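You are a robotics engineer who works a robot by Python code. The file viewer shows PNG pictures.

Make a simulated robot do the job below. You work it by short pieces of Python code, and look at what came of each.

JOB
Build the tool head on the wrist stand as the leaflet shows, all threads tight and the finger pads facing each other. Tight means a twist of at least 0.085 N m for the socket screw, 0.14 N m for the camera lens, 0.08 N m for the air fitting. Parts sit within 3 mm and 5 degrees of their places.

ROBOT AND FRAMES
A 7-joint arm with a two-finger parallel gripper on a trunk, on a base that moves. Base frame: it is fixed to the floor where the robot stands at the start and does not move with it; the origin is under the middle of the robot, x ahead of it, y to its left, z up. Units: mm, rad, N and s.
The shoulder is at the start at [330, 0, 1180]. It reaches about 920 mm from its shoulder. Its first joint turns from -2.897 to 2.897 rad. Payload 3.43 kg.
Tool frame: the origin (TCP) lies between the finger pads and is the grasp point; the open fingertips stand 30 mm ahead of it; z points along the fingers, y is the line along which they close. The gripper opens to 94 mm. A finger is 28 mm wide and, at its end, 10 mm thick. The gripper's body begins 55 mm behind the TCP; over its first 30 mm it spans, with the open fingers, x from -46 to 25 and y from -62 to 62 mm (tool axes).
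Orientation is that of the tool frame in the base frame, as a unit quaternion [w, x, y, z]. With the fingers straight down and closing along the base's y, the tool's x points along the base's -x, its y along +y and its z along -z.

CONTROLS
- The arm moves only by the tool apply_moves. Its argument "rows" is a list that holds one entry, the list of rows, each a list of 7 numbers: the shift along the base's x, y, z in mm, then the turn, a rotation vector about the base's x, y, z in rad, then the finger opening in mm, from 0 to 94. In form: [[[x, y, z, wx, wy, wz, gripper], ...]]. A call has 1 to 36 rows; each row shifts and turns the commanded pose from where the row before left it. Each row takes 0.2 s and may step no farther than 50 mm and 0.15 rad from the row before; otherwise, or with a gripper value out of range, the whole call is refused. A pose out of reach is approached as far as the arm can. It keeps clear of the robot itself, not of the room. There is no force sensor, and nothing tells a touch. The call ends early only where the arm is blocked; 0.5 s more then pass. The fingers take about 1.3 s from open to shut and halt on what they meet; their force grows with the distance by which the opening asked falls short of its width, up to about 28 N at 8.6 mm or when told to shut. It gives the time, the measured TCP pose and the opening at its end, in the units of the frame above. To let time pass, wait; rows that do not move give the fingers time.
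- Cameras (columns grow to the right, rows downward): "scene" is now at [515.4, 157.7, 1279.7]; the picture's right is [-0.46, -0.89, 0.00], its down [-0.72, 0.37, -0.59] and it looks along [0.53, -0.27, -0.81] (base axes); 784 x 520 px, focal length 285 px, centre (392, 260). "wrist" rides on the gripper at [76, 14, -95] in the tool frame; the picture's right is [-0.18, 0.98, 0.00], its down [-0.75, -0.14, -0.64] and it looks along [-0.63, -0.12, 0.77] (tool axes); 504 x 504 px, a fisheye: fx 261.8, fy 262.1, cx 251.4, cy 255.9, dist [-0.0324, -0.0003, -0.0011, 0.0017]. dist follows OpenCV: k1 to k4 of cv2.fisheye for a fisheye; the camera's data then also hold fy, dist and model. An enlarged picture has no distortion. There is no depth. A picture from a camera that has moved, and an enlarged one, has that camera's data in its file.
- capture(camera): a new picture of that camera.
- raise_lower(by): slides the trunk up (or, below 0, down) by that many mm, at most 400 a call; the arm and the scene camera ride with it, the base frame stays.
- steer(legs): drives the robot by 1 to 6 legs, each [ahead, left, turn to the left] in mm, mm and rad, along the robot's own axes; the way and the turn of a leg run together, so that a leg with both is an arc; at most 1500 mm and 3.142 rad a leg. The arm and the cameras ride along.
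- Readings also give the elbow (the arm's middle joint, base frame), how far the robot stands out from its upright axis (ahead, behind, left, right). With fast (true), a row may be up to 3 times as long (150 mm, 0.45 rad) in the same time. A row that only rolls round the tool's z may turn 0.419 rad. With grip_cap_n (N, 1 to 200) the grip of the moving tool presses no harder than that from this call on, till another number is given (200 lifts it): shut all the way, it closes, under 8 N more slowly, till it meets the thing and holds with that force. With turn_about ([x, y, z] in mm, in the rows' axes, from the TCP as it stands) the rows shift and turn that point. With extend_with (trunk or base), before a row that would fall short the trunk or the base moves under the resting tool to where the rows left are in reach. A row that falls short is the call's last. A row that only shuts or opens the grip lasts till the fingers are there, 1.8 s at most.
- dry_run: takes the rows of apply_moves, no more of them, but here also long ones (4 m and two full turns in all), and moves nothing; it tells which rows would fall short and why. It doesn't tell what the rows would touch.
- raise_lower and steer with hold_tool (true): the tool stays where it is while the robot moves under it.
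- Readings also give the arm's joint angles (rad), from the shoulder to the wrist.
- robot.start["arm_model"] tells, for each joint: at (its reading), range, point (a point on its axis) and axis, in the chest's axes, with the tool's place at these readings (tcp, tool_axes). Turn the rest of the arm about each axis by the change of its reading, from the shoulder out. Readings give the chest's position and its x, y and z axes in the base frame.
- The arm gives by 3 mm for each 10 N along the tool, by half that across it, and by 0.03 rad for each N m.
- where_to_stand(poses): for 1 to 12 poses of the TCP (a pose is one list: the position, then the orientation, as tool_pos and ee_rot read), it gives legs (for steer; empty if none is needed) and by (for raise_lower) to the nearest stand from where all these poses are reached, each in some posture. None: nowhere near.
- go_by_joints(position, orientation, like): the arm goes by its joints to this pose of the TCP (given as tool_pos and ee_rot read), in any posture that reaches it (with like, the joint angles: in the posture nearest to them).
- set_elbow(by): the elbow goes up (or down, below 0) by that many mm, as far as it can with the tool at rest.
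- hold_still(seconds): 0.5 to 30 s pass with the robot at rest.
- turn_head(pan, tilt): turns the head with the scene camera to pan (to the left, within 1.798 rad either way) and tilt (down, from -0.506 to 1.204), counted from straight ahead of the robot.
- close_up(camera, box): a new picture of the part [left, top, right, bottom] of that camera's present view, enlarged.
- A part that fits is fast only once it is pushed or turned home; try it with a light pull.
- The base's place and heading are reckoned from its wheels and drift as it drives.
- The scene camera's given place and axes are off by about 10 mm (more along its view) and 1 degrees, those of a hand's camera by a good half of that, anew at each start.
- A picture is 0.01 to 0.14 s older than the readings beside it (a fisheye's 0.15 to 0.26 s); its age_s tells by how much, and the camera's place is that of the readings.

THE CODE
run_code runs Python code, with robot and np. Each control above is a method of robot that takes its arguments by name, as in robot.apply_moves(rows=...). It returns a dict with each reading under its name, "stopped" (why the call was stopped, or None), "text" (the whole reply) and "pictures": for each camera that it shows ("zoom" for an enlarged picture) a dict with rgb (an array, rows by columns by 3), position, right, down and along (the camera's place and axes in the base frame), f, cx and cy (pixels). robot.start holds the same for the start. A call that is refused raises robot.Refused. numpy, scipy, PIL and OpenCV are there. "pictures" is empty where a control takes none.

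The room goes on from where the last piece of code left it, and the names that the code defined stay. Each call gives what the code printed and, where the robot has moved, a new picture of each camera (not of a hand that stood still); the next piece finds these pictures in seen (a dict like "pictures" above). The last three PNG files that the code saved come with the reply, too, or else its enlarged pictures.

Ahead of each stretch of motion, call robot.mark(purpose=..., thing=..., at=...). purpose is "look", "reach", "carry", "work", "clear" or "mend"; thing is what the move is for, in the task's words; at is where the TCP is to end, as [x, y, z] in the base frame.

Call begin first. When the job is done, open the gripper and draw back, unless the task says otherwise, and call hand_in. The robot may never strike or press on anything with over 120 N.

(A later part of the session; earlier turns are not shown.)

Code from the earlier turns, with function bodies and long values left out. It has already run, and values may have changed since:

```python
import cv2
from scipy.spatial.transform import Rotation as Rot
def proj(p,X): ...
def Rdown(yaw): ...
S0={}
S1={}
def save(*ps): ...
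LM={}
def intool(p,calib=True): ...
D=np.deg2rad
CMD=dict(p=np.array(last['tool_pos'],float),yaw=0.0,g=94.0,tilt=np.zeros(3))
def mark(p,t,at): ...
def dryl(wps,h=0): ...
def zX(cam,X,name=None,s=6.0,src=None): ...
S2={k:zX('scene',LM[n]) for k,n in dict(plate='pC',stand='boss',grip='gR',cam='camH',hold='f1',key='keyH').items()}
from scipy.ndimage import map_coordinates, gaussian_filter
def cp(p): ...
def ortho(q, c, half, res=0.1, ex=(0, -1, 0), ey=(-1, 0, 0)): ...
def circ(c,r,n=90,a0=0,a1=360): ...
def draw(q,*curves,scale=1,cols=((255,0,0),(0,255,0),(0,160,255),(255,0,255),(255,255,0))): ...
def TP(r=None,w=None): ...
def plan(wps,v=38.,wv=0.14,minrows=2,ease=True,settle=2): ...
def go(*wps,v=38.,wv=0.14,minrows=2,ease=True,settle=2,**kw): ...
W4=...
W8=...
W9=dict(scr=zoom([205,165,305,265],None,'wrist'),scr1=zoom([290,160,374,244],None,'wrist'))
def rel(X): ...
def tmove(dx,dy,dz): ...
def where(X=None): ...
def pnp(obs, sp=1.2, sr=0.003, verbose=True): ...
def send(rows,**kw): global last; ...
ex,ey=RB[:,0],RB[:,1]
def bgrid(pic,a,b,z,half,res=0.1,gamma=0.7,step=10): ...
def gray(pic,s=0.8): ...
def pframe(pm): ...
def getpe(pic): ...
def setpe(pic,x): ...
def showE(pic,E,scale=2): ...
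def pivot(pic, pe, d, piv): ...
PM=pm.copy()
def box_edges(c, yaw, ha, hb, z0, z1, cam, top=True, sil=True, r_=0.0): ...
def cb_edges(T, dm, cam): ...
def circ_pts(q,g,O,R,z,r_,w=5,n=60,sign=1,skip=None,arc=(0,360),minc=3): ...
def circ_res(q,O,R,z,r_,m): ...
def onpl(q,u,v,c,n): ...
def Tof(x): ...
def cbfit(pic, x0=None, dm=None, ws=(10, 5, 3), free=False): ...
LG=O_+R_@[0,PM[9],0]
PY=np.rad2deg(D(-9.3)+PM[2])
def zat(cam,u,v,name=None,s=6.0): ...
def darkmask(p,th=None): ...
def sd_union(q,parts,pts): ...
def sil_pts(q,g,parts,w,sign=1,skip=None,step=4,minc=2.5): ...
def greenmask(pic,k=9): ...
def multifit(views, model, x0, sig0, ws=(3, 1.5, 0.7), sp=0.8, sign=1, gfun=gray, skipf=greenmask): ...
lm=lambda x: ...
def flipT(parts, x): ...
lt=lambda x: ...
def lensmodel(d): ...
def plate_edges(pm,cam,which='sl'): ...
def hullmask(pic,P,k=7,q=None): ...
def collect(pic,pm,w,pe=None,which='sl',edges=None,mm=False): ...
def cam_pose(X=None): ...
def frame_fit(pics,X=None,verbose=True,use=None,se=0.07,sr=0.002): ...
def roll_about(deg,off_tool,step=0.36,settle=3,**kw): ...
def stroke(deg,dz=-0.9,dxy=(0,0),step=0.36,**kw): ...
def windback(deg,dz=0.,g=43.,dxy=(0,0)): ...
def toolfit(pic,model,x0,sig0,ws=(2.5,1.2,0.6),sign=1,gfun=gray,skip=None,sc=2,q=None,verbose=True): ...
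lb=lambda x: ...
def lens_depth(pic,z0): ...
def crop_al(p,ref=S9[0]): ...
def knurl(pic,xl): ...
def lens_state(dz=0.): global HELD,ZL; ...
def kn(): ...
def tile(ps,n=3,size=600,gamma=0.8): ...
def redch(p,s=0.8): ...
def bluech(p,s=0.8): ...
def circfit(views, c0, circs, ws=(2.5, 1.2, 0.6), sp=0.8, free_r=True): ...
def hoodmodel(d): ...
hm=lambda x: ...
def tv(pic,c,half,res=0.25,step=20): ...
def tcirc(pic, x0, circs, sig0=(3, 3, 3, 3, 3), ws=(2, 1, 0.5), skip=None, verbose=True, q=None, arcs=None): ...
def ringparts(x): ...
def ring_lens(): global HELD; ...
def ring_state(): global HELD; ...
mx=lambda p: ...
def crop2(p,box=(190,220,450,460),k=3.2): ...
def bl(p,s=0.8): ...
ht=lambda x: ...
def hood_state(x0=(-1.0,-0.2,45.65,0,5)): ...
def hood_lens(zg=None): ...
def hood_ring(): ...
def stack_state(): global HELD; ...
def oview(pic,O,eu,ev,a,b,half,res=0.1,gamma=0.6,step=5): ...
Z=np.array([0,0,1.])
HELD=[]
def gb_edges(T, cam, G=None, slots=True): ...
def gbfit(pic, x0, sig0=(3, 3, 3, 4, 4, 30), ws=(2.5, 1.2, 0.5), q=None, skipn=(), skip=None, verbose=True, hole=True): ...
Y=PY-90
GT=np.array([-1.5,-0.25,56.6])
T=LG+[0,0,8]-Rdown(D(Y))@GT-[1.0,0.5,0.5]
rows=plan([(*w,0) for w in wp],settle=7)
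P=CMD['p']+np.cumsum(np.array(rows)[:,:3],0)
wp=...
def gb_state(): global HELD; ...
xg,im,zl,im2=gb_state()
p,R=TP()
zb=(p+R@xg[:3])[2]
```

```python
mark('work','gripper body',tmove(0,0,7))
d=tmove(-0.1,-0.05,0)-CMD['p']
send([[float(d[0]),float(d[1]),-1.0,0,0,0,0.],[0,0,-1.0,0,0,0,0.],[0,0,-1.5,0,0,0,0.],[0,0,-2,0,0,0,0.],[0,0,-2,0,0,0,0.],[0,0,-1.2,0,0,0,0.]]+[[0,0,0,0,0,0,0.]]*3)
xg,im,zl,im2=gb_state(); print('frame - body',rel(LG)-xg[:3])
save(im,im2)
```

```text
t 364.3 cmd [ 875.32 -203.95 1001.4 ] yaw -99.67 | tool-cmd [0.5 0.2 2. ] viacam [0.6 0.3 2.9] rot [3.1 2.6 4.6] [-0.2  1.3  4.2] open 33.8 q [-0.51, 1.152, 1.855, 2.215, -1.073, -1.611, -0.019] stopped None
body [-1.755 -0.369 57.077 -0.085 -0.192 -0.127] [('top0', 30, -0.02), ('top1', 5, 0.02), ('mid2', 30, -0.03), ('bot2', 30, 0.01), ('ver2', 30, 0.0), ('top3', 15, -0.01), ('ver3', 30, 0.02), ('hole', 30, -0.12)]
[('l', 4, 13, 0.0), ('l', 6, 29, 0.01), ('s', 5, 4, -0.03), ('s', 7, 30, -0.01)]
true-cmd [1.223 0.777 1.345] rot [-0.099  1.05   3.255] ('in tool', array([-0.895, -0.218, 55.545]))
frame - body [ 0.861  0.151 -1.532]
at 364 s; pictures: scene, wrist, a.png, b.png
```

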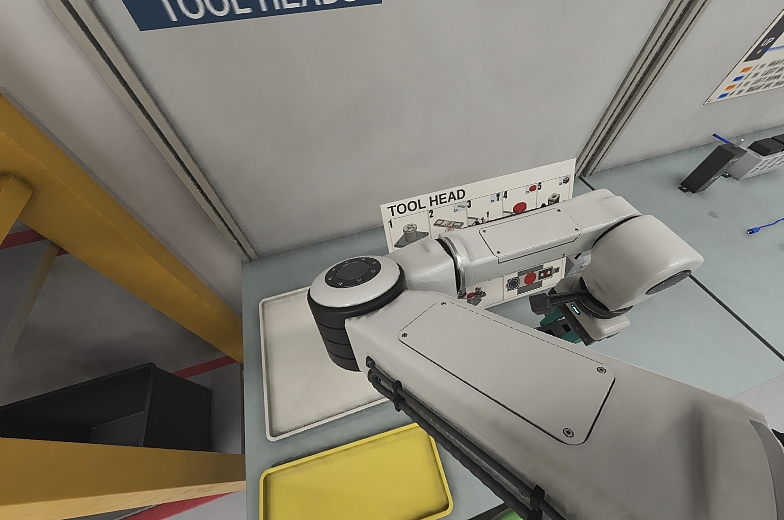

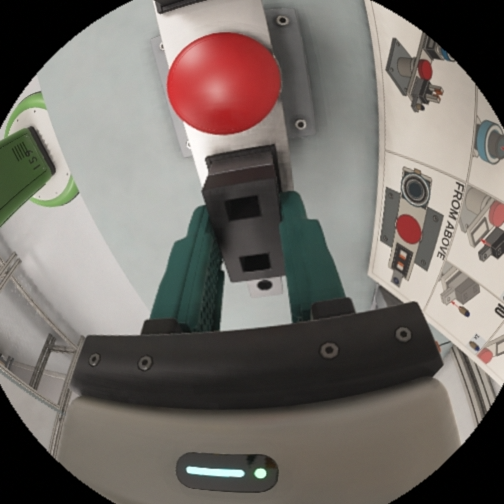

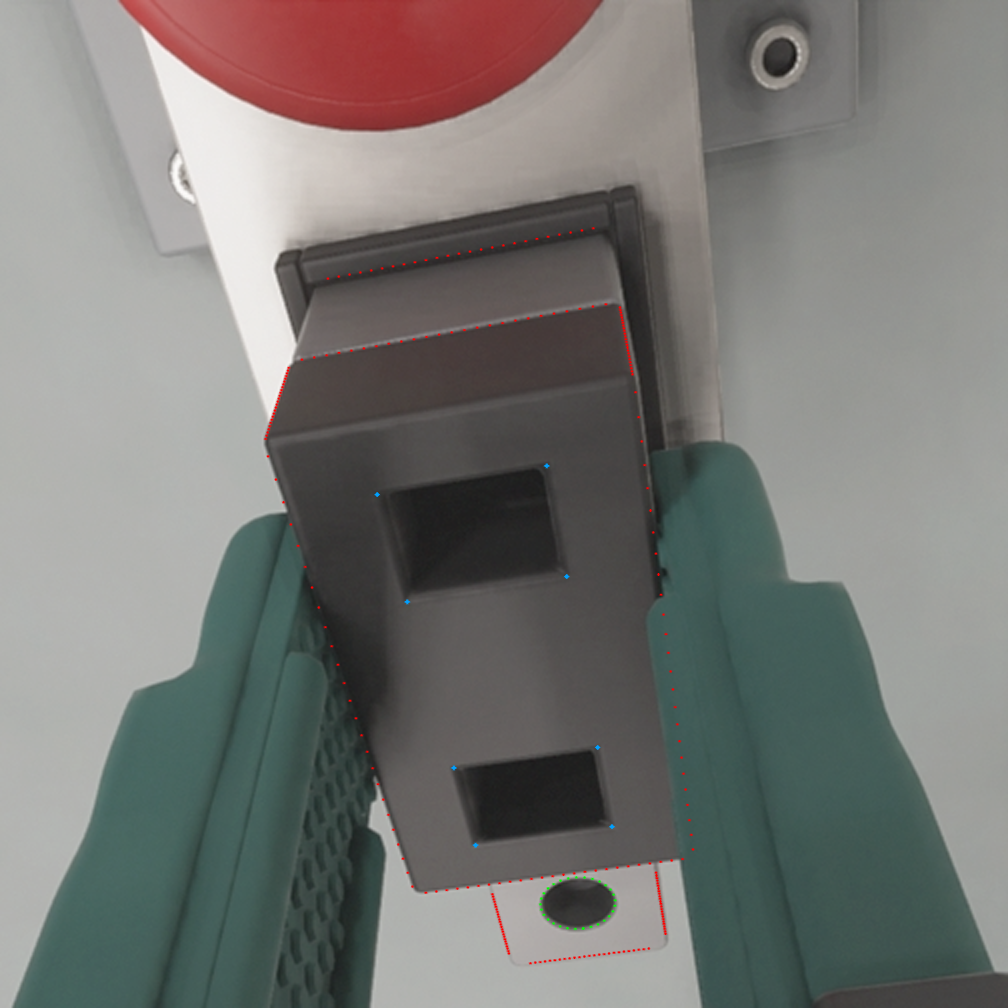

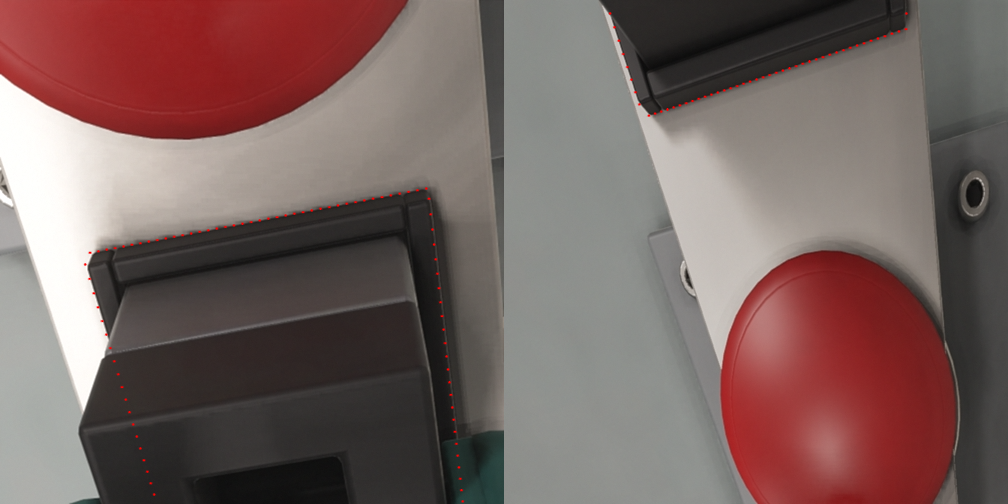

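```python
send([[0,0,-2.5,0,0,0,0.],[0,0,-3.0,0,0,0,0.]]+[[0,0,0,0,0,0,0.]]*3)
xg,im,zl,im2=gb_state(); zseat=TP()[0][2]; print('seat z',zseat); ZA=zl
dz=zseat+2.4-CMD['p'][2]
send([[0,0,dz/3,0,0,0,0.]]*3+[[0,0,0,0,0,0,0.]]*4)
xg,im,zl,im2=gb_state(); print('z',TP()[0][2])
save(np.hstack([ZA['rgb'],zl['rgb']]))
```

```text
t 365.4 cmd [ 875.32 -203.95  995.9 ] yaw -99.67 | tool-cmd [0.5 0.2 7.5] viacam [0.6 0.4 8.4] rot [3.1 2.6 4.6] [-0.2  1.1  4.2] open 33.8 q [-0.51, 1.152, 1.854, 2.213, -1.073, -1.611, -0.019] stopped None
body [-1.759 -0.365 57.08  -0.068 -0.25  -0.128] [('top0', 30, -0.02), ('top1', 5, 0.02), ('mid2', 30, -0.03), ('bot2', 30, 0.01), ('ver2', 30, 0.0), ('top3', 15, -0.02), ('ver3', 30, 0.02), ('hole', 30, -0.12)]
[('l', 4, 13, 0.0), ('l', 6, 29, 0.02), ('s', 5, 4, -0.03), ('s', 7, 30, -0.0)]
true-cmd [1.21  0.779 6.833] rot [-0.112  0.829  3.304] ('in tool', array([-0.896, -0.218, 55.533]))
seat z 1002.7329584520069
t 366.9 cmd [ 875.32 -203.95 1005.13] yaw -99.67 | tool-cmd [ 0.5  0.2 -1.7] viacam [ 0.6  0.4 -0.8] rot [3.1 2.6 4.6] [-0.3  0.9  4.3] open 33.8 q [-0.511, 1.152, 1.854, 2.217, -1.073, -1.613, -0.019] stopped None
body [-1.758 -0.361 57.075  0.016 -0.362 -0.228] [('top0', 30, -0.02), ('top1', 5, 0.01), ('mid2', 30, -0.03), ('bot2', 30, 0.02), ('ver2', 30, 0.0), ('top3', 15, -0.02), ('ver3', 30, 0.02), ('hole', 30, -0.12)]
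[('l', 4, 13, 0.0), ('l', 6, 29, 0.01), ('s', 5, 4, -0.03), ('s', 7, 30, -0.0)]
true-cmd [ 1.199  0.786 -2.39 ] rot [-0.213  0.658  3.359] ('in tool', array([-0.897, -0.216, 55.544]))
z 1002.7431229491152
at 367 s; pictures: scene, wrist, a.png
```

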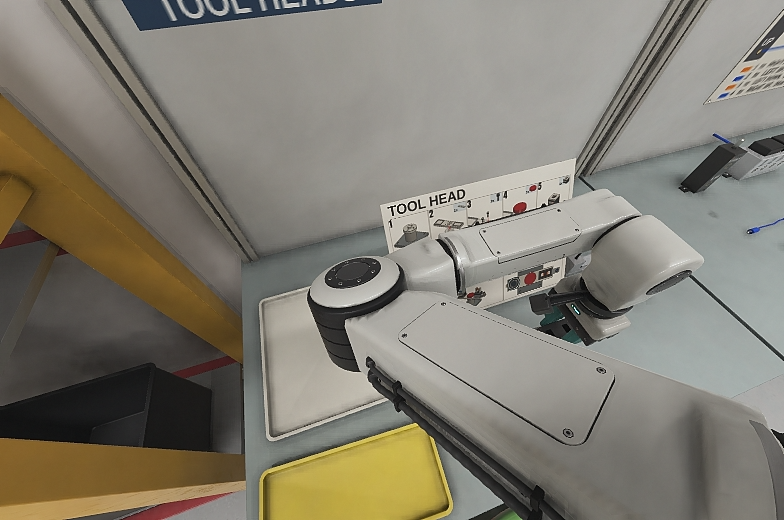

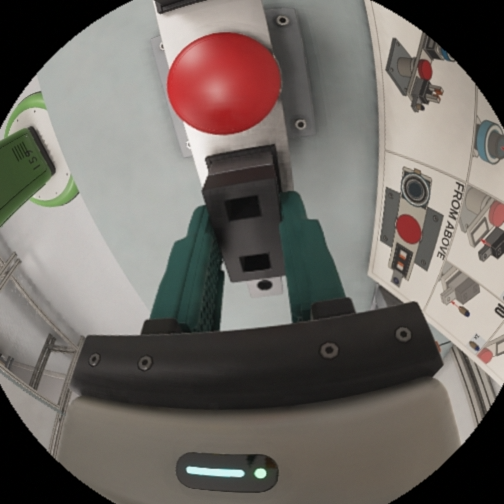

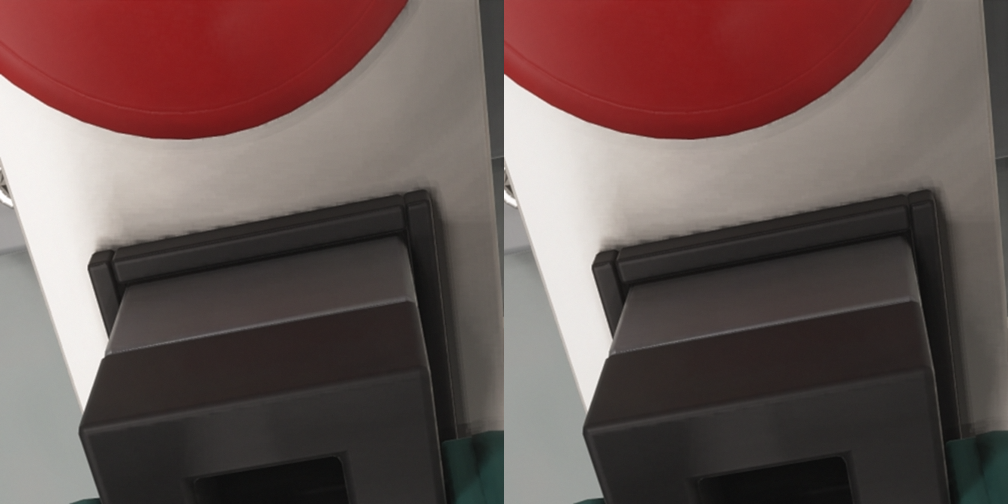

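```python
W43={'held':zat('wrist',250,212,s=2.8),'top':zat('wrist',400,262,s=6),'s10':zat('wrist',455,300,s=6)}
save(tile([W8['fit'],W9['fit'],W8['f2'],W8['f1'],W4['hold'],W43['top']]),tile([S0['hold'],S1['hold'],S2['hold'],S1['leafB']],2,784))
print(LM['fit'],LM['f1'],LM['f2'],LM['hsL'],LM['hsR'])
```

```text
[ 873.762 -534.313  898.278] [ 889.62  -435.784  921.621] [ 881.787 -485.131  921.599] [ 893.363 -414.101  876.721] [ 870.222 -556.149  876.725]
at 367 s; pictures: a.png, b.png
```

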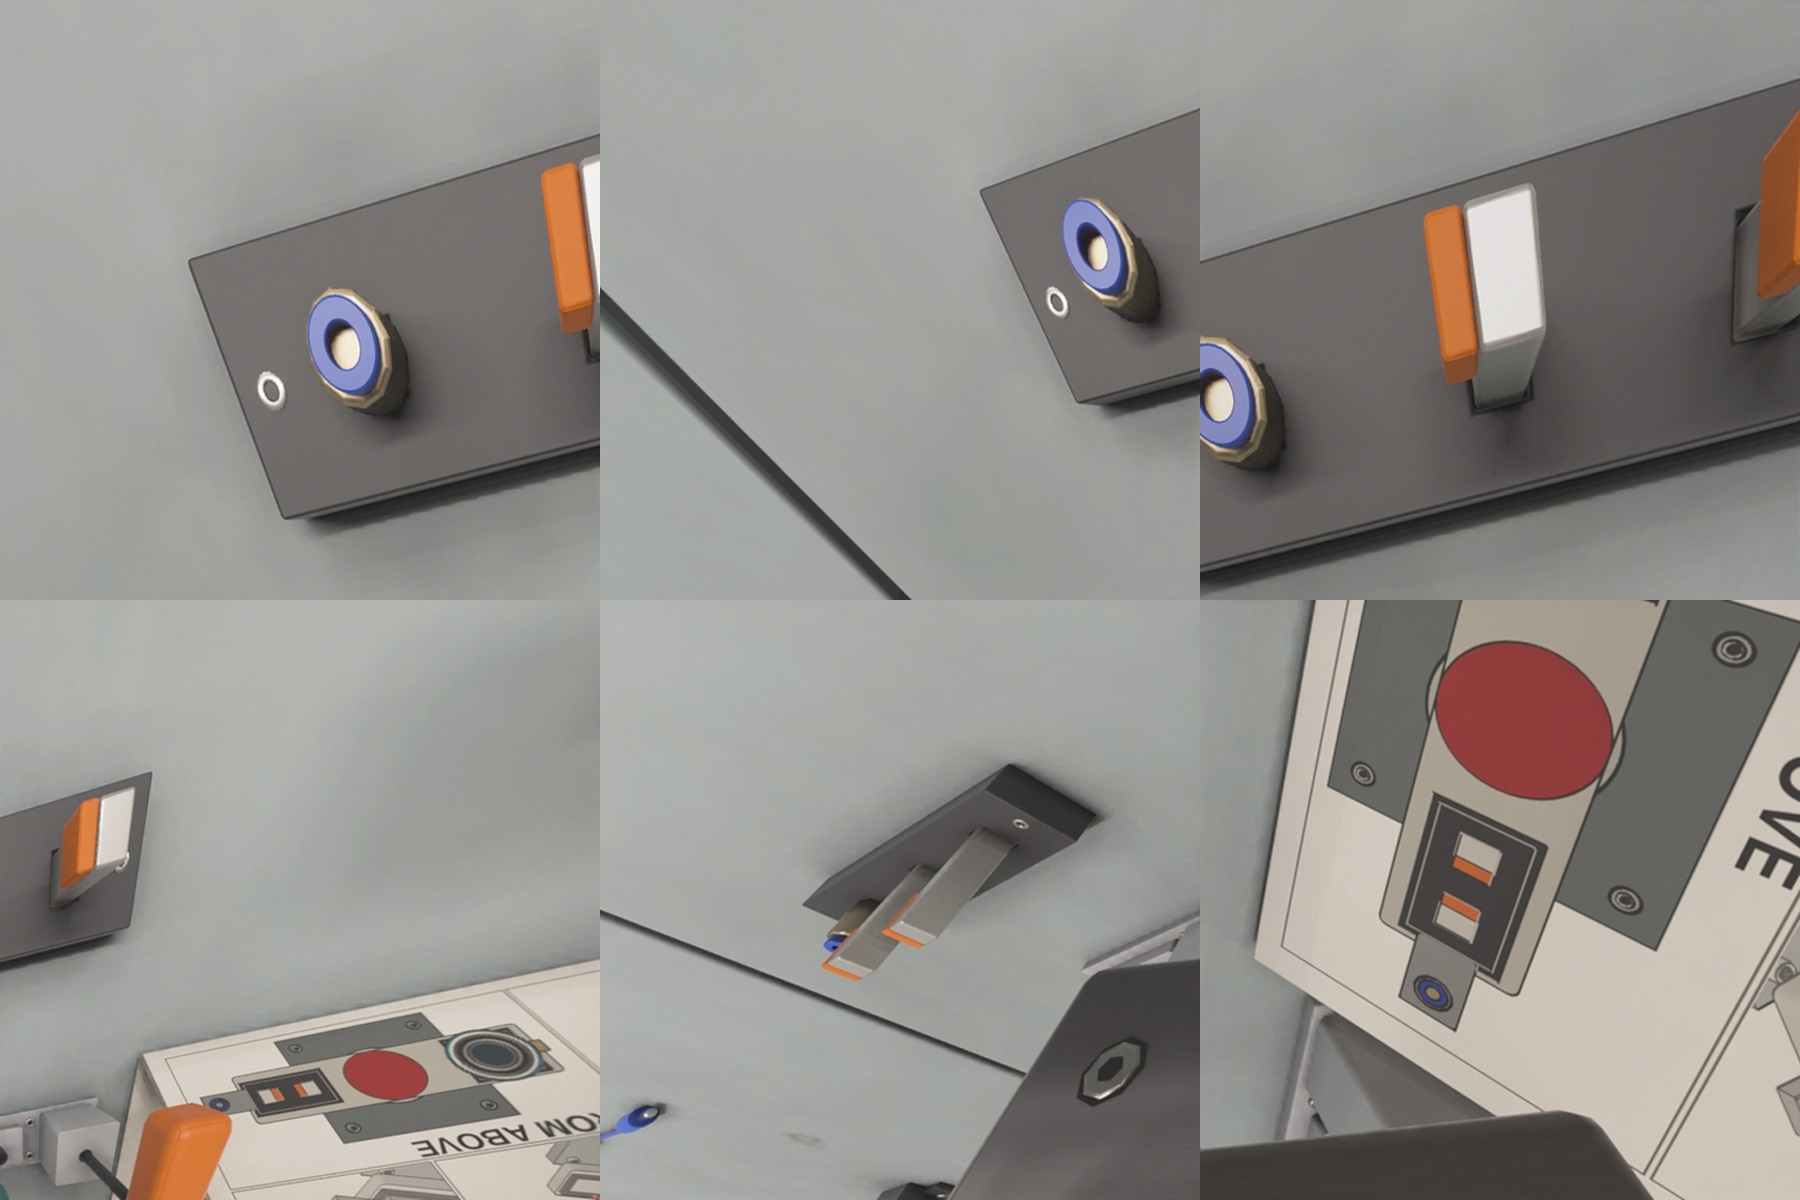

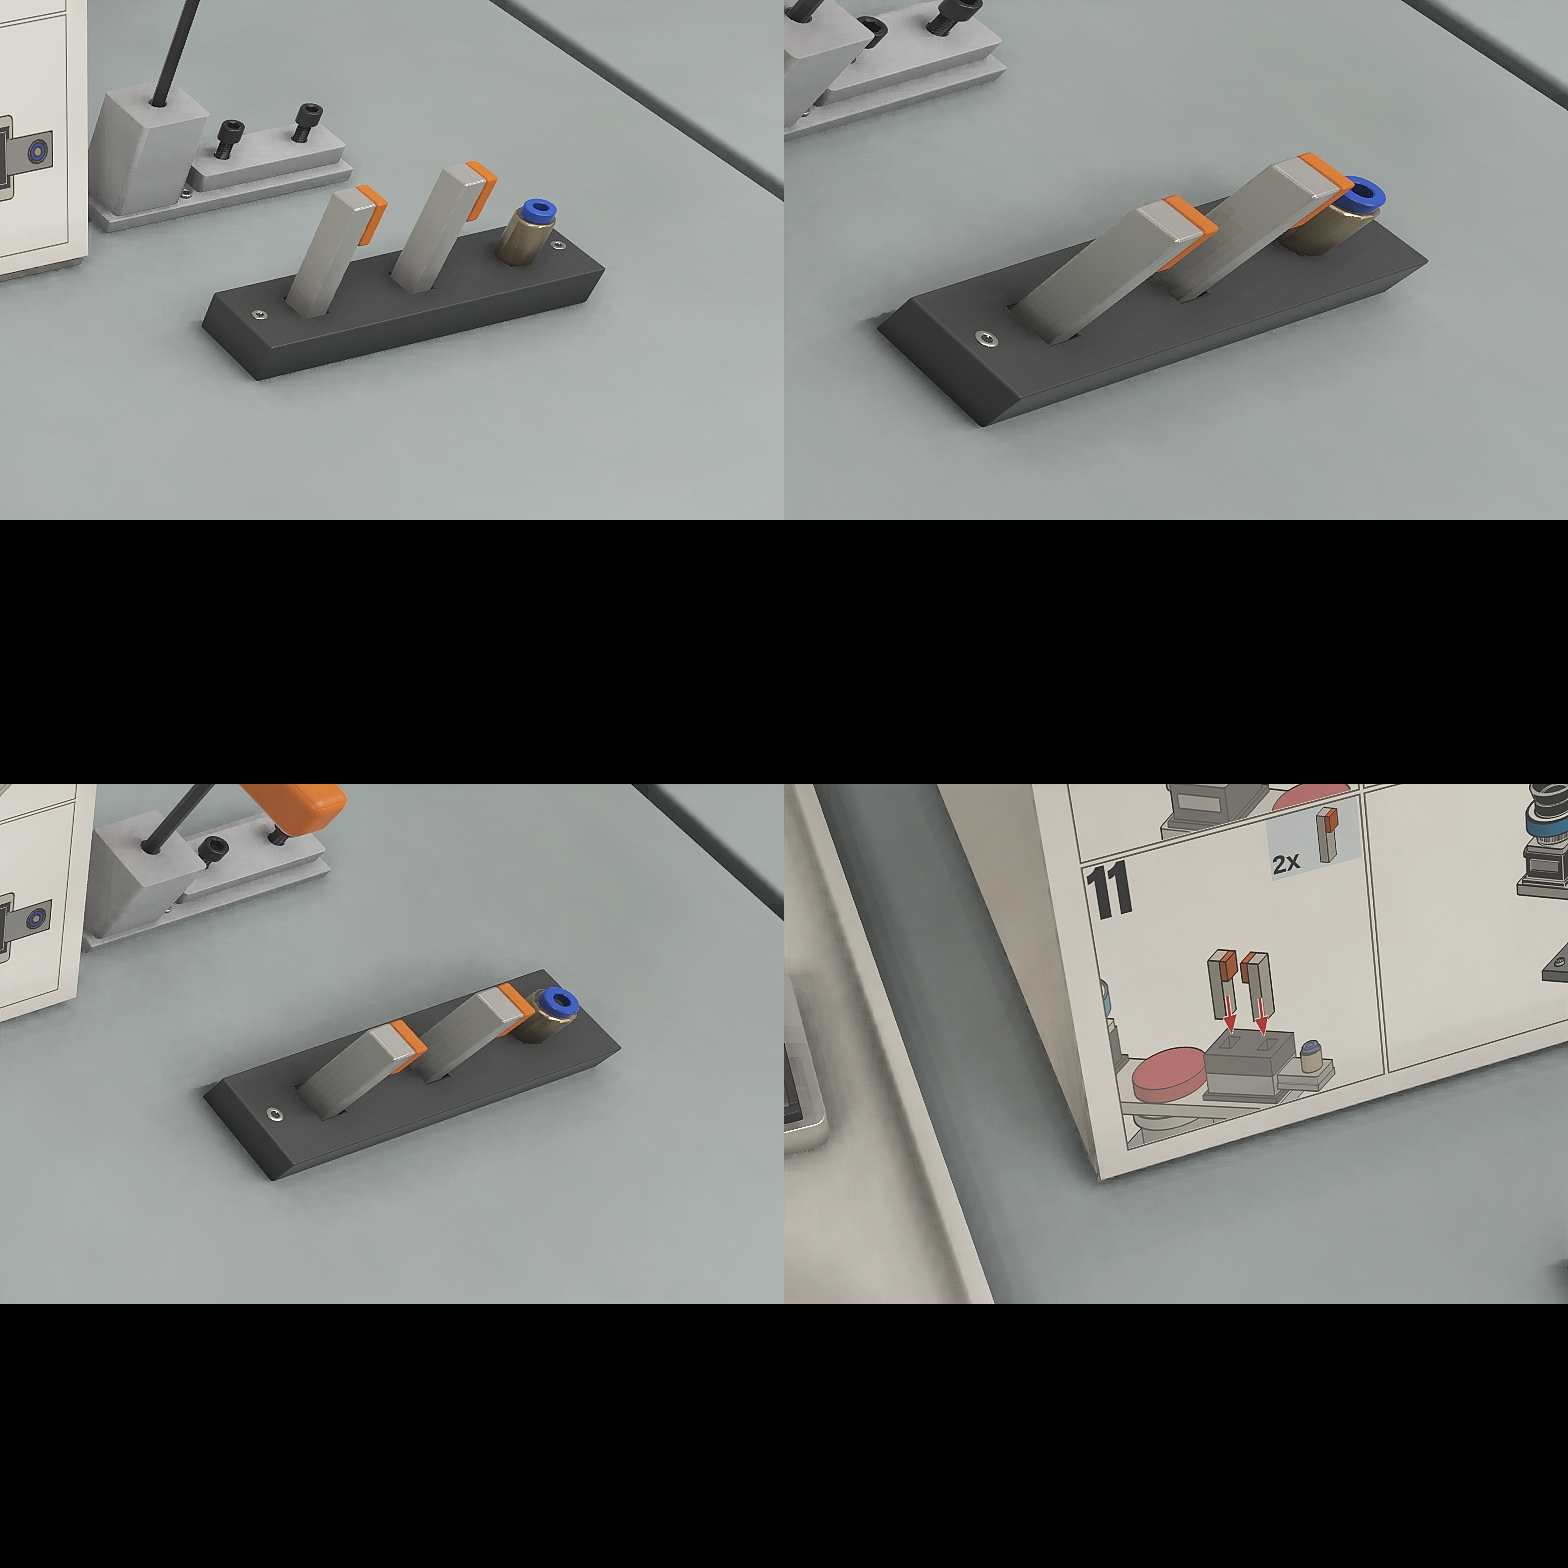

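```python
F0=np.r_[LM['fit'][:2],876.7]
def sideview(pic,F0,half=22,res=0.06,zc=10):
    d=cp(pic)['position']-F0; e=np.array([-d[1],d[0],0]); e/=np.linalg.norm(e); return oview(pic,F0,e,Z,0,zc,half,res,0.8,2)
zw=zat('wrist',300,255,s=3.0); qt=intool(zw)
im=ortho(qt,[14,30,0],36,0.08,ex=(0,1,0),ey=(0,0,1)); im=(np.clip(im/255,0,1)**0.55*255).astype(np.uint8); n=im.shape[0]
for t in range(-4,66,2):
    x=int((t-30)/0.08+n/2); im[::8,x]=(255,0,0); cv2.putText(im,str(t),(x+1,10),0,0.3,(255,255,0),1)
for t in range(-34,36,2):
    y=int(t/0.08+n/2); im[y,::8]=(255,0,0); cv2.putText(im,str(t),(1,y),0,0.3,(255,255,0),1)
save(np.hstack([sideview(S0['hold'],F0),oview(W8['fit'],F0+[0,0,21.6],ex,ey,0,0,22,0.06,0.8,2)]),im)
```

```text
at 367 s; pictures: a.png, b.png
```

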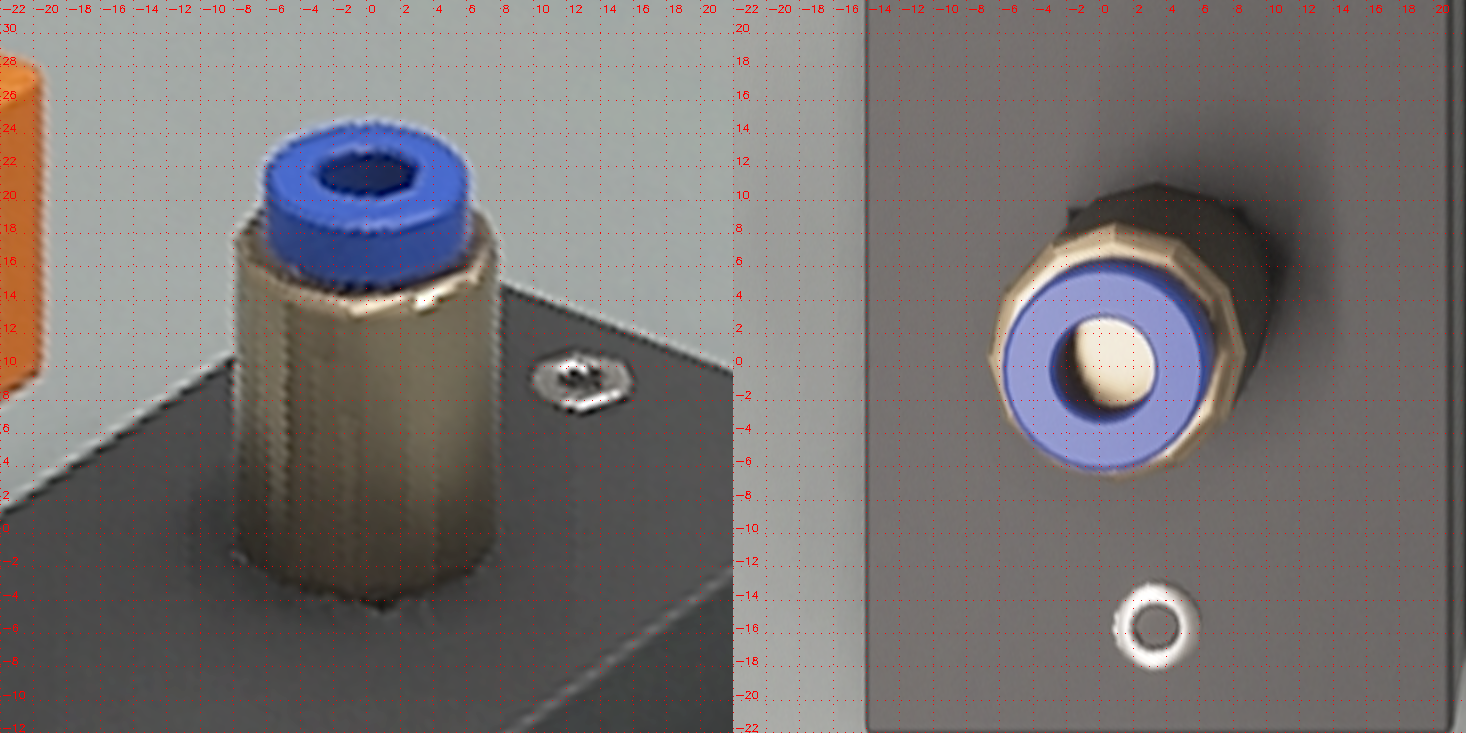

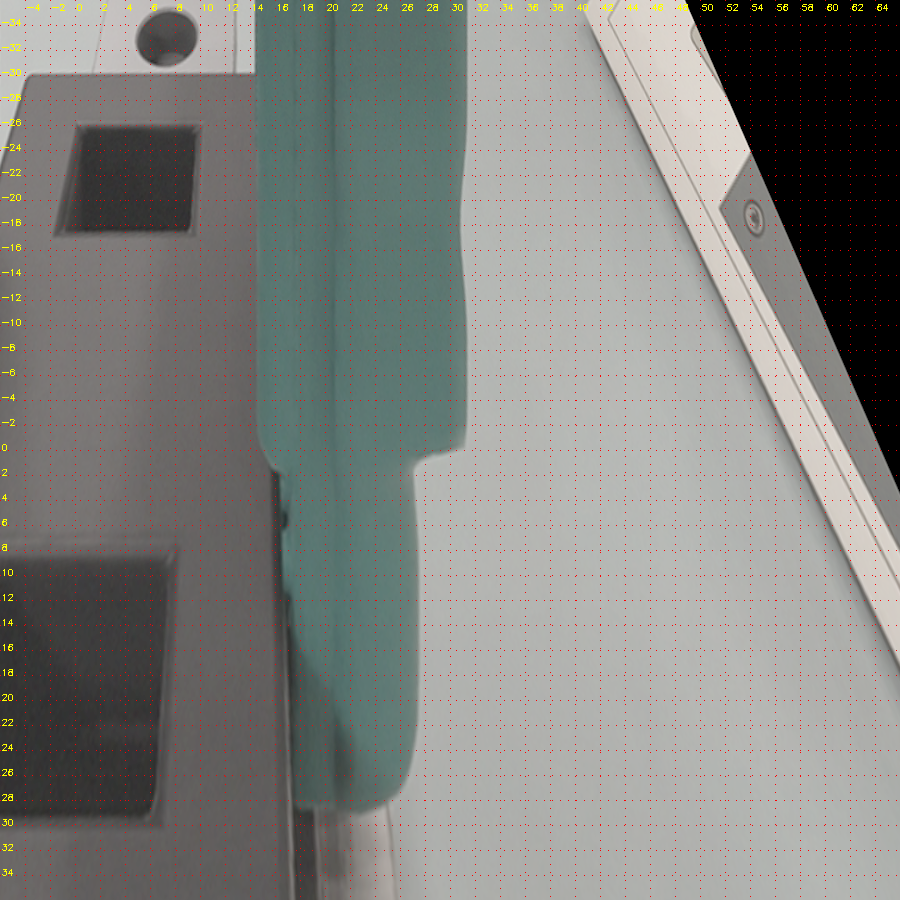

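```python
O_,R_=pframe(PM); GBT=(LG.copy(),Rot.from_rotvec([0,0,D(PY-90)]).as_matrix()); TH=LG+GBT[1]@[56,0,22]; print(TH)
Y=-24.3; FT=LM['fit']
print(dryl([(876,-204,1035,-99),(873.8,-534.3,940,Y),(873.8,-534.3,914,Y),(873.8,-534.3,960,Y),(TH[0],TH[1],1030,45),(TH[0],TH[1],1008,45),(TH[0],TH[1],1008,-115),(TH[0],TH[1],1008,-275)]))
mark('clear','gripper body',[875.3,-204,1030])
send([[0,0,-2.8,0,0,0,46.],[0,0,0,0,0,0,46.],[0,0,0,0,0,0,46.]]); HELD=[]
mark('reach','air fitting',[873.8,-534.3,914.4])
go((875.3,-205,1026,-99.6,46),(874,-250,1036,-90,46),(873,-480,990,-35,30),(873,-532,962,Y,30),(873,-534.5,936,Y,30),settle=5)
zw=zX('wrist',FT-[0,0,8],s=5)
save(draw(cp(zw),circ(FT,6),circ(F0,7.8),scale=2),zX('scene',LG+[0,-20,20],s=6))
```

```text
[ 866.814 -259.245  969.2  ]
(10, 'every row is in reach')
t 367.8 cmd [ 875.32 -203.95 1002.33] yaw -99.67 | tool-cmd [-1.5  1.1 -0.1] viacam [-0.2  0.7  0.8] rot [-1.1  4.3  3.1] [-0.5  4.8  3.6] open 45.6 q [-0.51, 1.148, 1.855, 2.217, -1.072, -1.613, -0.023] stopped None
t 371.7 cmd [ 873.  -534.5  936. ] yaw -24.30 | tool-cmd [-1.2  2.1 -1.3] viacam [ 1.5  2.5 -1.2] rot [-3.5  2.8  3. ] [-2.8  2.4  4.9] open 29.7 q [0.52, 0.979, 1.309, 1.127, -0.934, -1.524, -1.162] stopped None
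at 372 s; pictures: scene, wrist, a.png, b.png
```

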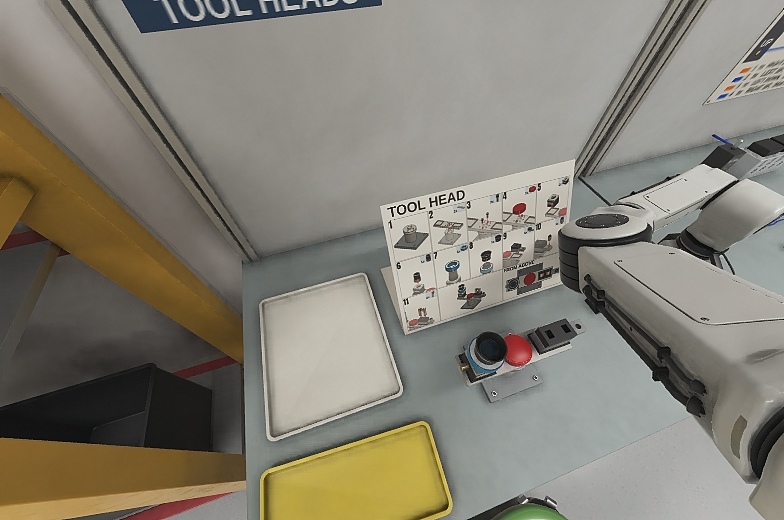

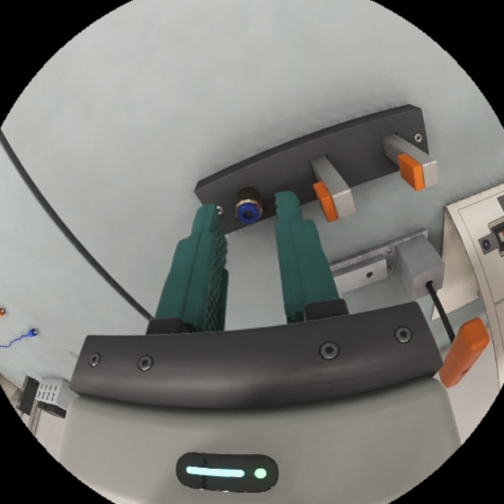

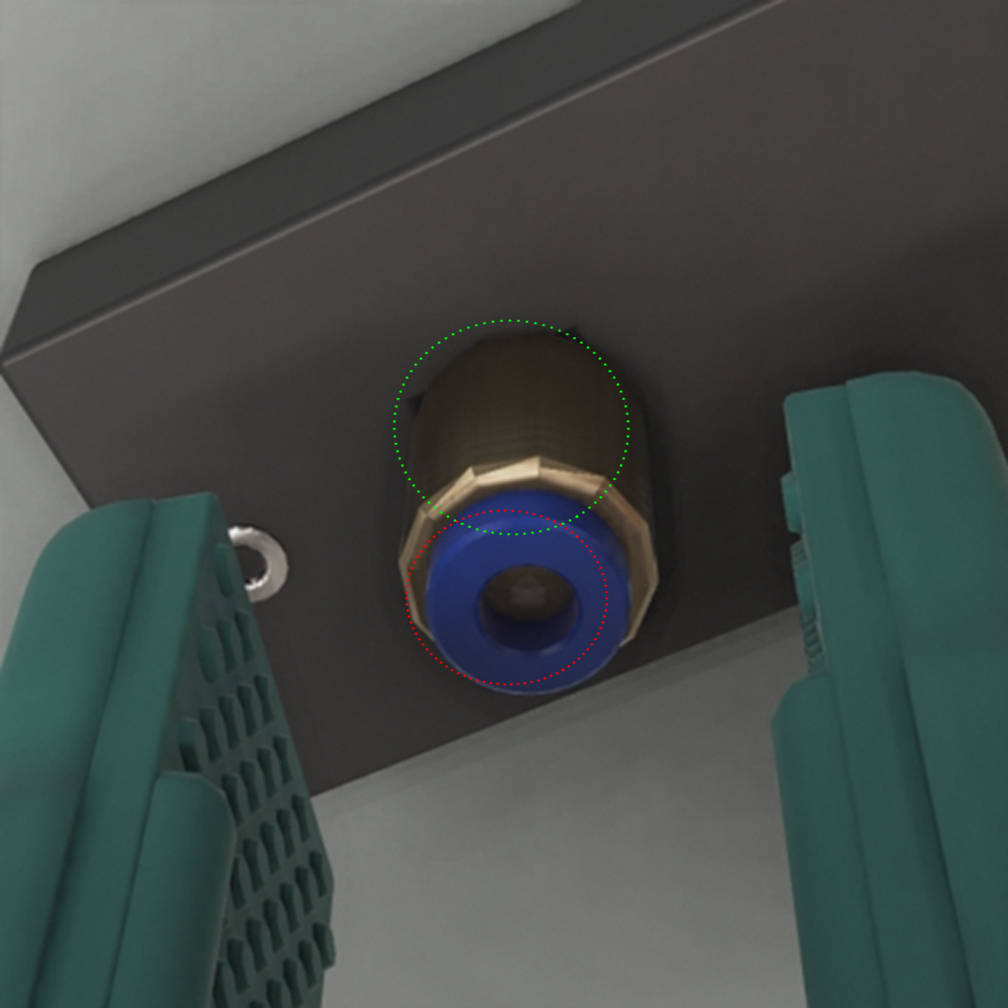

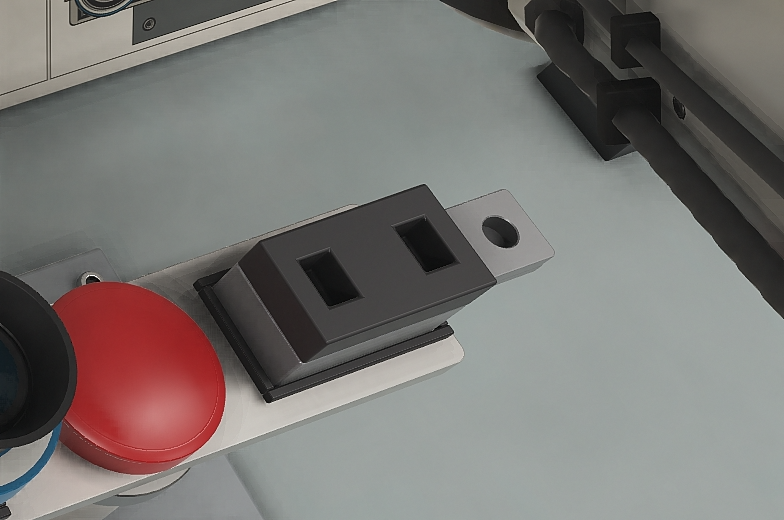

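```python
W44={'fit':zw,'f2':zat('wrist',333,187,s=5),'f1':zat('wrist',410,160,s=5)}; S13={'gb':zX('scene',LG+[0,-20,20],s=6)}
def holder_pose(X=None,names=('hsL','hsR')):
    ob=[]; setpe(seen['wrist'],np.zeros(6))
    for n in names:
        u,v=proj(cp(seen['wrist']),LM[n])
        if not(10<u<494 and 10<v<494): continue
        z=zX('wrist',LM[n],s=6); q=cp(z); g=gray(z,1.0); im=ortho({**q,'rgb':g.astype(np.float32)},LM[n],7,0.05)
        yy,xx=np.mgrid[-60:61,-60:61]*0.05; rr_=np.hypot(xx,yy); tp=((rr_>1.55)&(rr_<2.5)).astype(np.float32)
        m=cv2.matchTemplate(im,tp,cv2.TM_CCOEFF_NORMED); j,i=np.unravel_index(m.argmax(),m.shape); o=(im.shape[0]-121)/2
        Y_=LM[n]+np.array([0,-1.,0])*(i-o)*0.05+np.array([-1.,0,0])*(j-o)*0.05; print(n,round(m.max(),2),Y_-LM[n])
        if m.max()>0.45: ob.append((z,n,*proj(q,Y_)))
    pnp(ob); where(X)
holder_pose(FT)
def blueness(p,s=0.8):
    a=gaussian_filter(p['rgb'].astype(float),(s,s,0)); return 200*(a[...,2]-a[...,0])/(a[...,2]+a[...,0]+30)
def fitparts(x):   # blue collet, top centre at x (upright, z up)
    return [np.vstack([circ([0,0,-3.7],6.0,48),circ([0,0,-0.4],6.0,48),circ([0,0,0],5.6,48)])]
xf,im=toolfit(zw,lambda x:[P+x for P in fitparts(0)],FT,[2,2,0.3],ws=(1.8,0.8,0.4),sign=-1,gfun=blueness,q=cp(zw))
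print(xf-FT,rel(xf))
save(im,oview(zw,np.r_[xf[:2],876.7+17],Rdown(CMD['yaw'])[:,1],Rdown(CMD['yaw'])[:,0],0,0,12,0.03,0.7,2))
```

```text
hsL 0.65 [0.925 0.525 0.   ]
hsR 0.53 [1.325 1.225 0.   ]
pnp resid [ 0.2  0.1 -0.2 -0.1]
true-cmd [-0.012  1.646 -0.481] rot [-2.963  3.1    3.216] ('in tool', array([-1.363, -0.868, 37.243]))
fit [ 873.68  -534.701  898.487] med 1.29 70
[-0.082 -0.389  0.209] [-1.446 -1.257 37.035]
at 372 s; pictures: a.png, b.png
```

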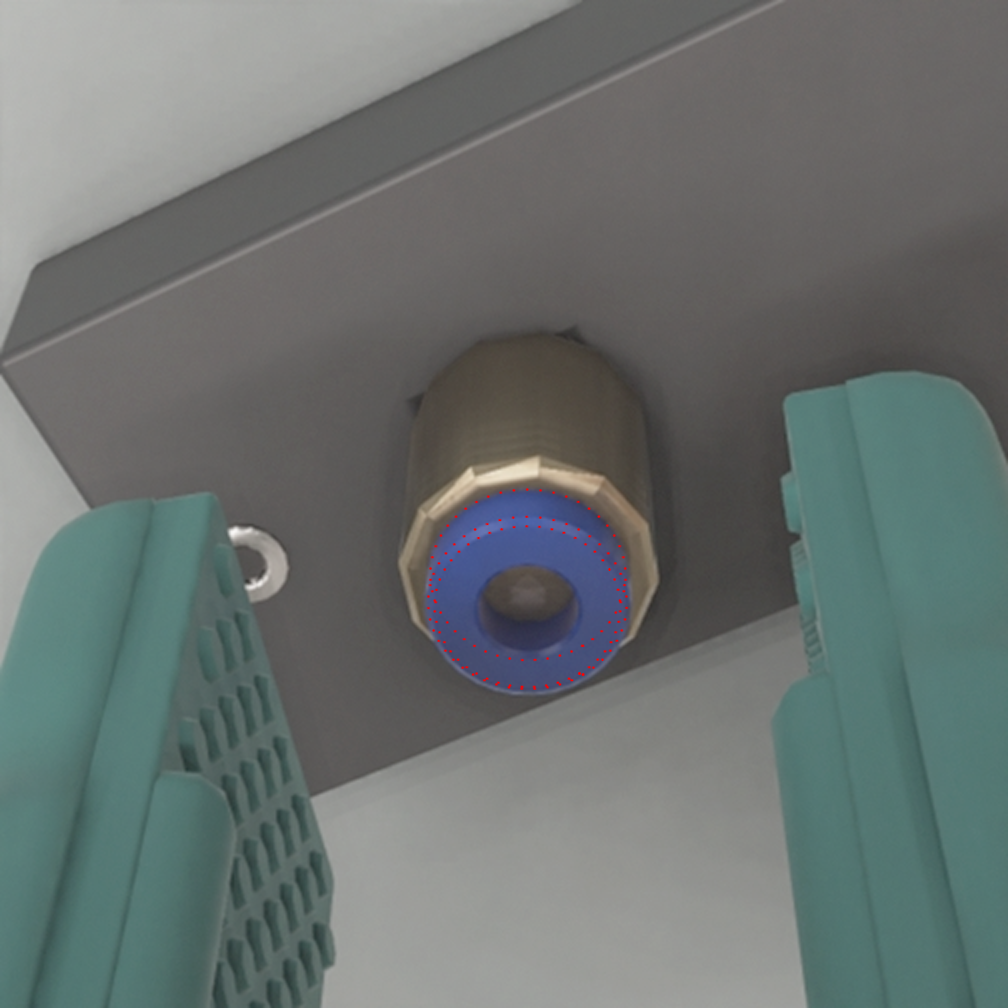

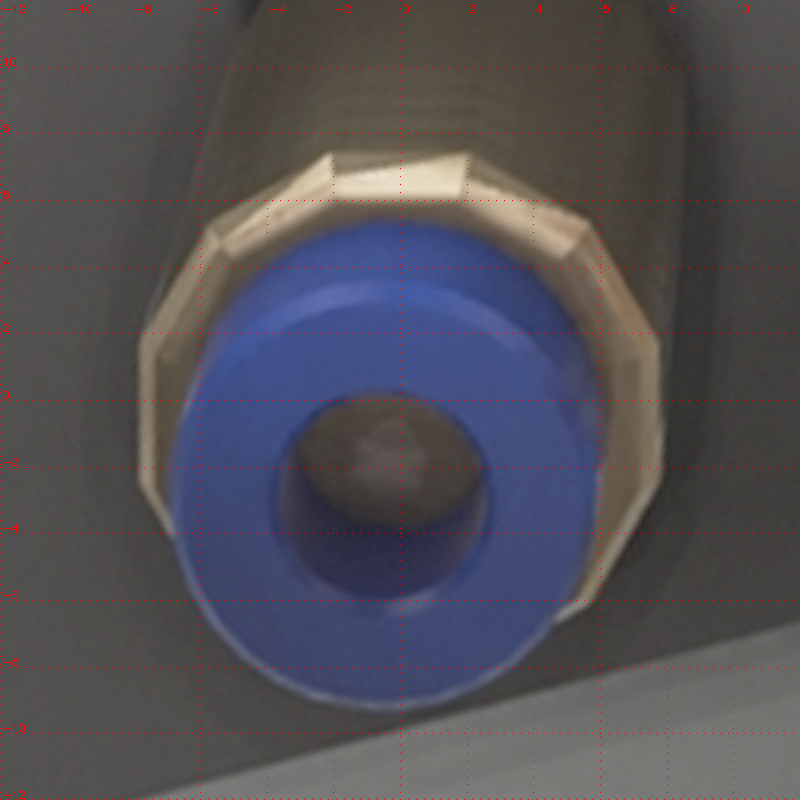

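```python
T=tmove(-1.6,-0.6,20.8)
go((*tmove(-1.6,-0.6,7),Y,25),(*T,Y,25),v=9,settle=4)
def poly(r_,z,ph,n=12): a=D(ph+np.arange(n)*360/n); return np.c_[r_*np.cos(a),r_*np.sin(a),np.full(n,z)]
holder_pose(xf)
zw=zat('wrist',249,230,s=6)
def fitview(zw,c,half=12):
    qt=intool(zw); im=ortho(qt,c,half,0.03,ex=(0,1,0),ey=(-1,0,0)); im=(np.clip(im/255,0,1)**0.65*255).astype(np.uint8); n=im.shape[0]
    for t in range(-half,half+1,1):
        x=min(n-1,int(t/0.03+n/2)); im[::10,x]=(255,0,0); im[x,::10]=(255,0,0); cv2.putText(im,str(t),(x+1,10),0,0.3,(255,255,0),1); cv2.putText(im,str(-t),(1,x),0,0.3,(255,255,0),1)
    return im
zt=rel(xf)[2]
save(zw,np.hstack([fitview(zw,[0,0,zt]),fitview(zw,[0,0,zt+4.6])]))
```

```text
t 373.6 cmd [ 874.21 -535.71  915.2 ] yaw -24.30 | tool-cmd [-0.8  0.9 -0.6] viacam [1.1 1.3 0.4] rot [-3.5  2.8  3. ] [-3.5  2.2  3.6] open 25.3 q [0.539, 0.96, 1.304, 1.072, -0.92, -1.484, -1.134] stopped None
hsL 0.64 [-0.175 -0.075  0.   ]
hsR 0.17 [3.925 2.475 0.   ]
pnp resid [0. 0.]
true-cmd [1.172 1.302 0.496] rot [-3.45   2.04   3.517] ('in tool', array([ 1.426, -0.899, 17.214]))
at 374 s; pictures: scene, wrist, a.png, b.png
```

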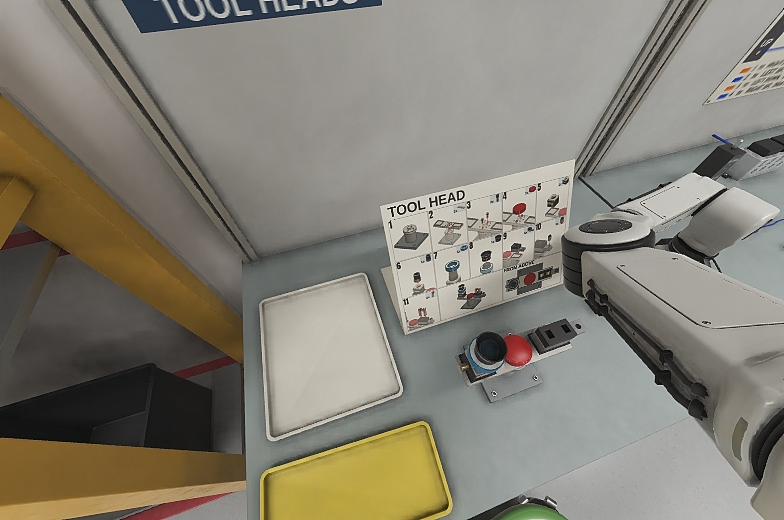

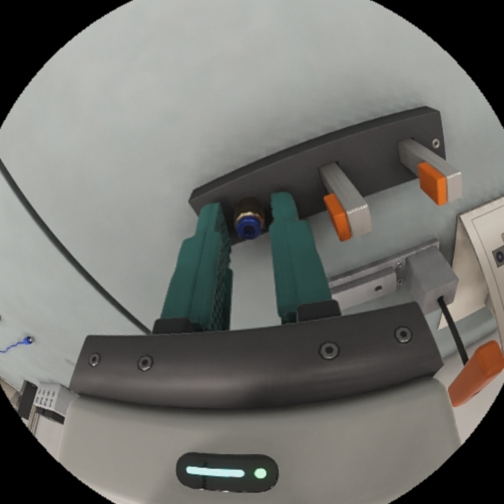

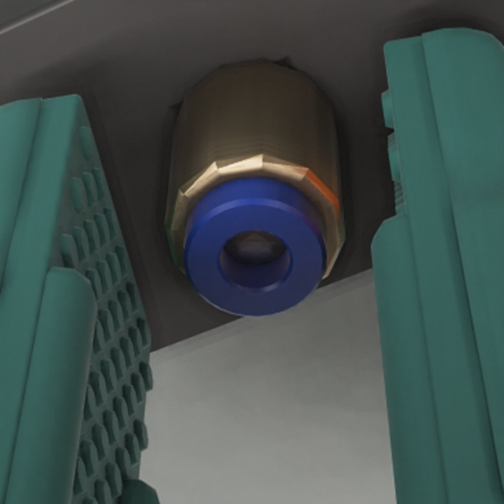

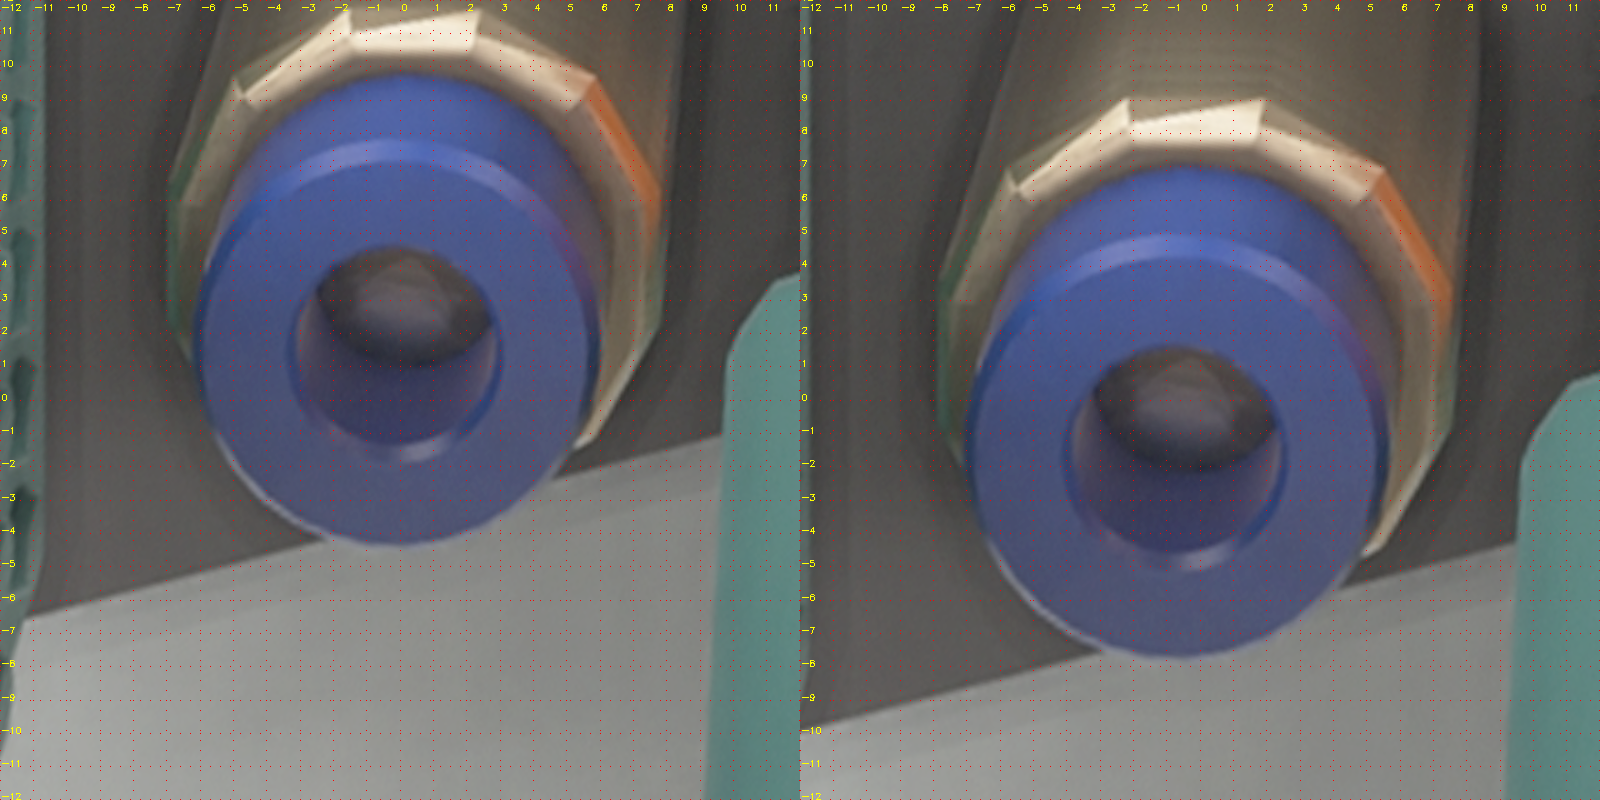

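```python
W44['near']=zw; W44['f2b']=zat('wrist',345,200,s=4.5); W44['f1b']=zat('wrist',430,170,s=4.5)
d=tmove(1.3,0,0.6)-CMD['p']
send([[*map(float,d),0,0,0,25.],[0,0,0,0,0,0,25.]]+[[0,0,0,0,0,0,0.]]*4)
holder_pose(xf,names=('hsL',))
zw=zat('wrist',249,230,s=6); zt=rel(xf)[2]
save(zw,np.hstack([fitview(zw,[0,0,zt]),fitview(zw,[0,0,zt+4.6])]))
```

```text
t 375.4 cmd [ 873.03 -535.17  914.6 ] yaw -24.30 | tool-cmd [0.6 0.3 0. ] viacam [-0.   0.5 -0.3] rot [-3.5  2.8  3. ] [-2.9  3.   3.6] open 14.8 q [0.539, 0.958, 1.306, 1.072, -0.918, -1.484, -1.136] stopped None
hsL 0.65 [-2.175 -0.875  0.   ]
pnp resid [0.1 0.2]
true-cmd [1.344 0.727 0.681] rot [-2.386  1.621  3.166] ('in tool', array([ 0.516, -0.47 , 16.796]))
at 375 s; pictures: scene, wrist, a.png, b.png
```

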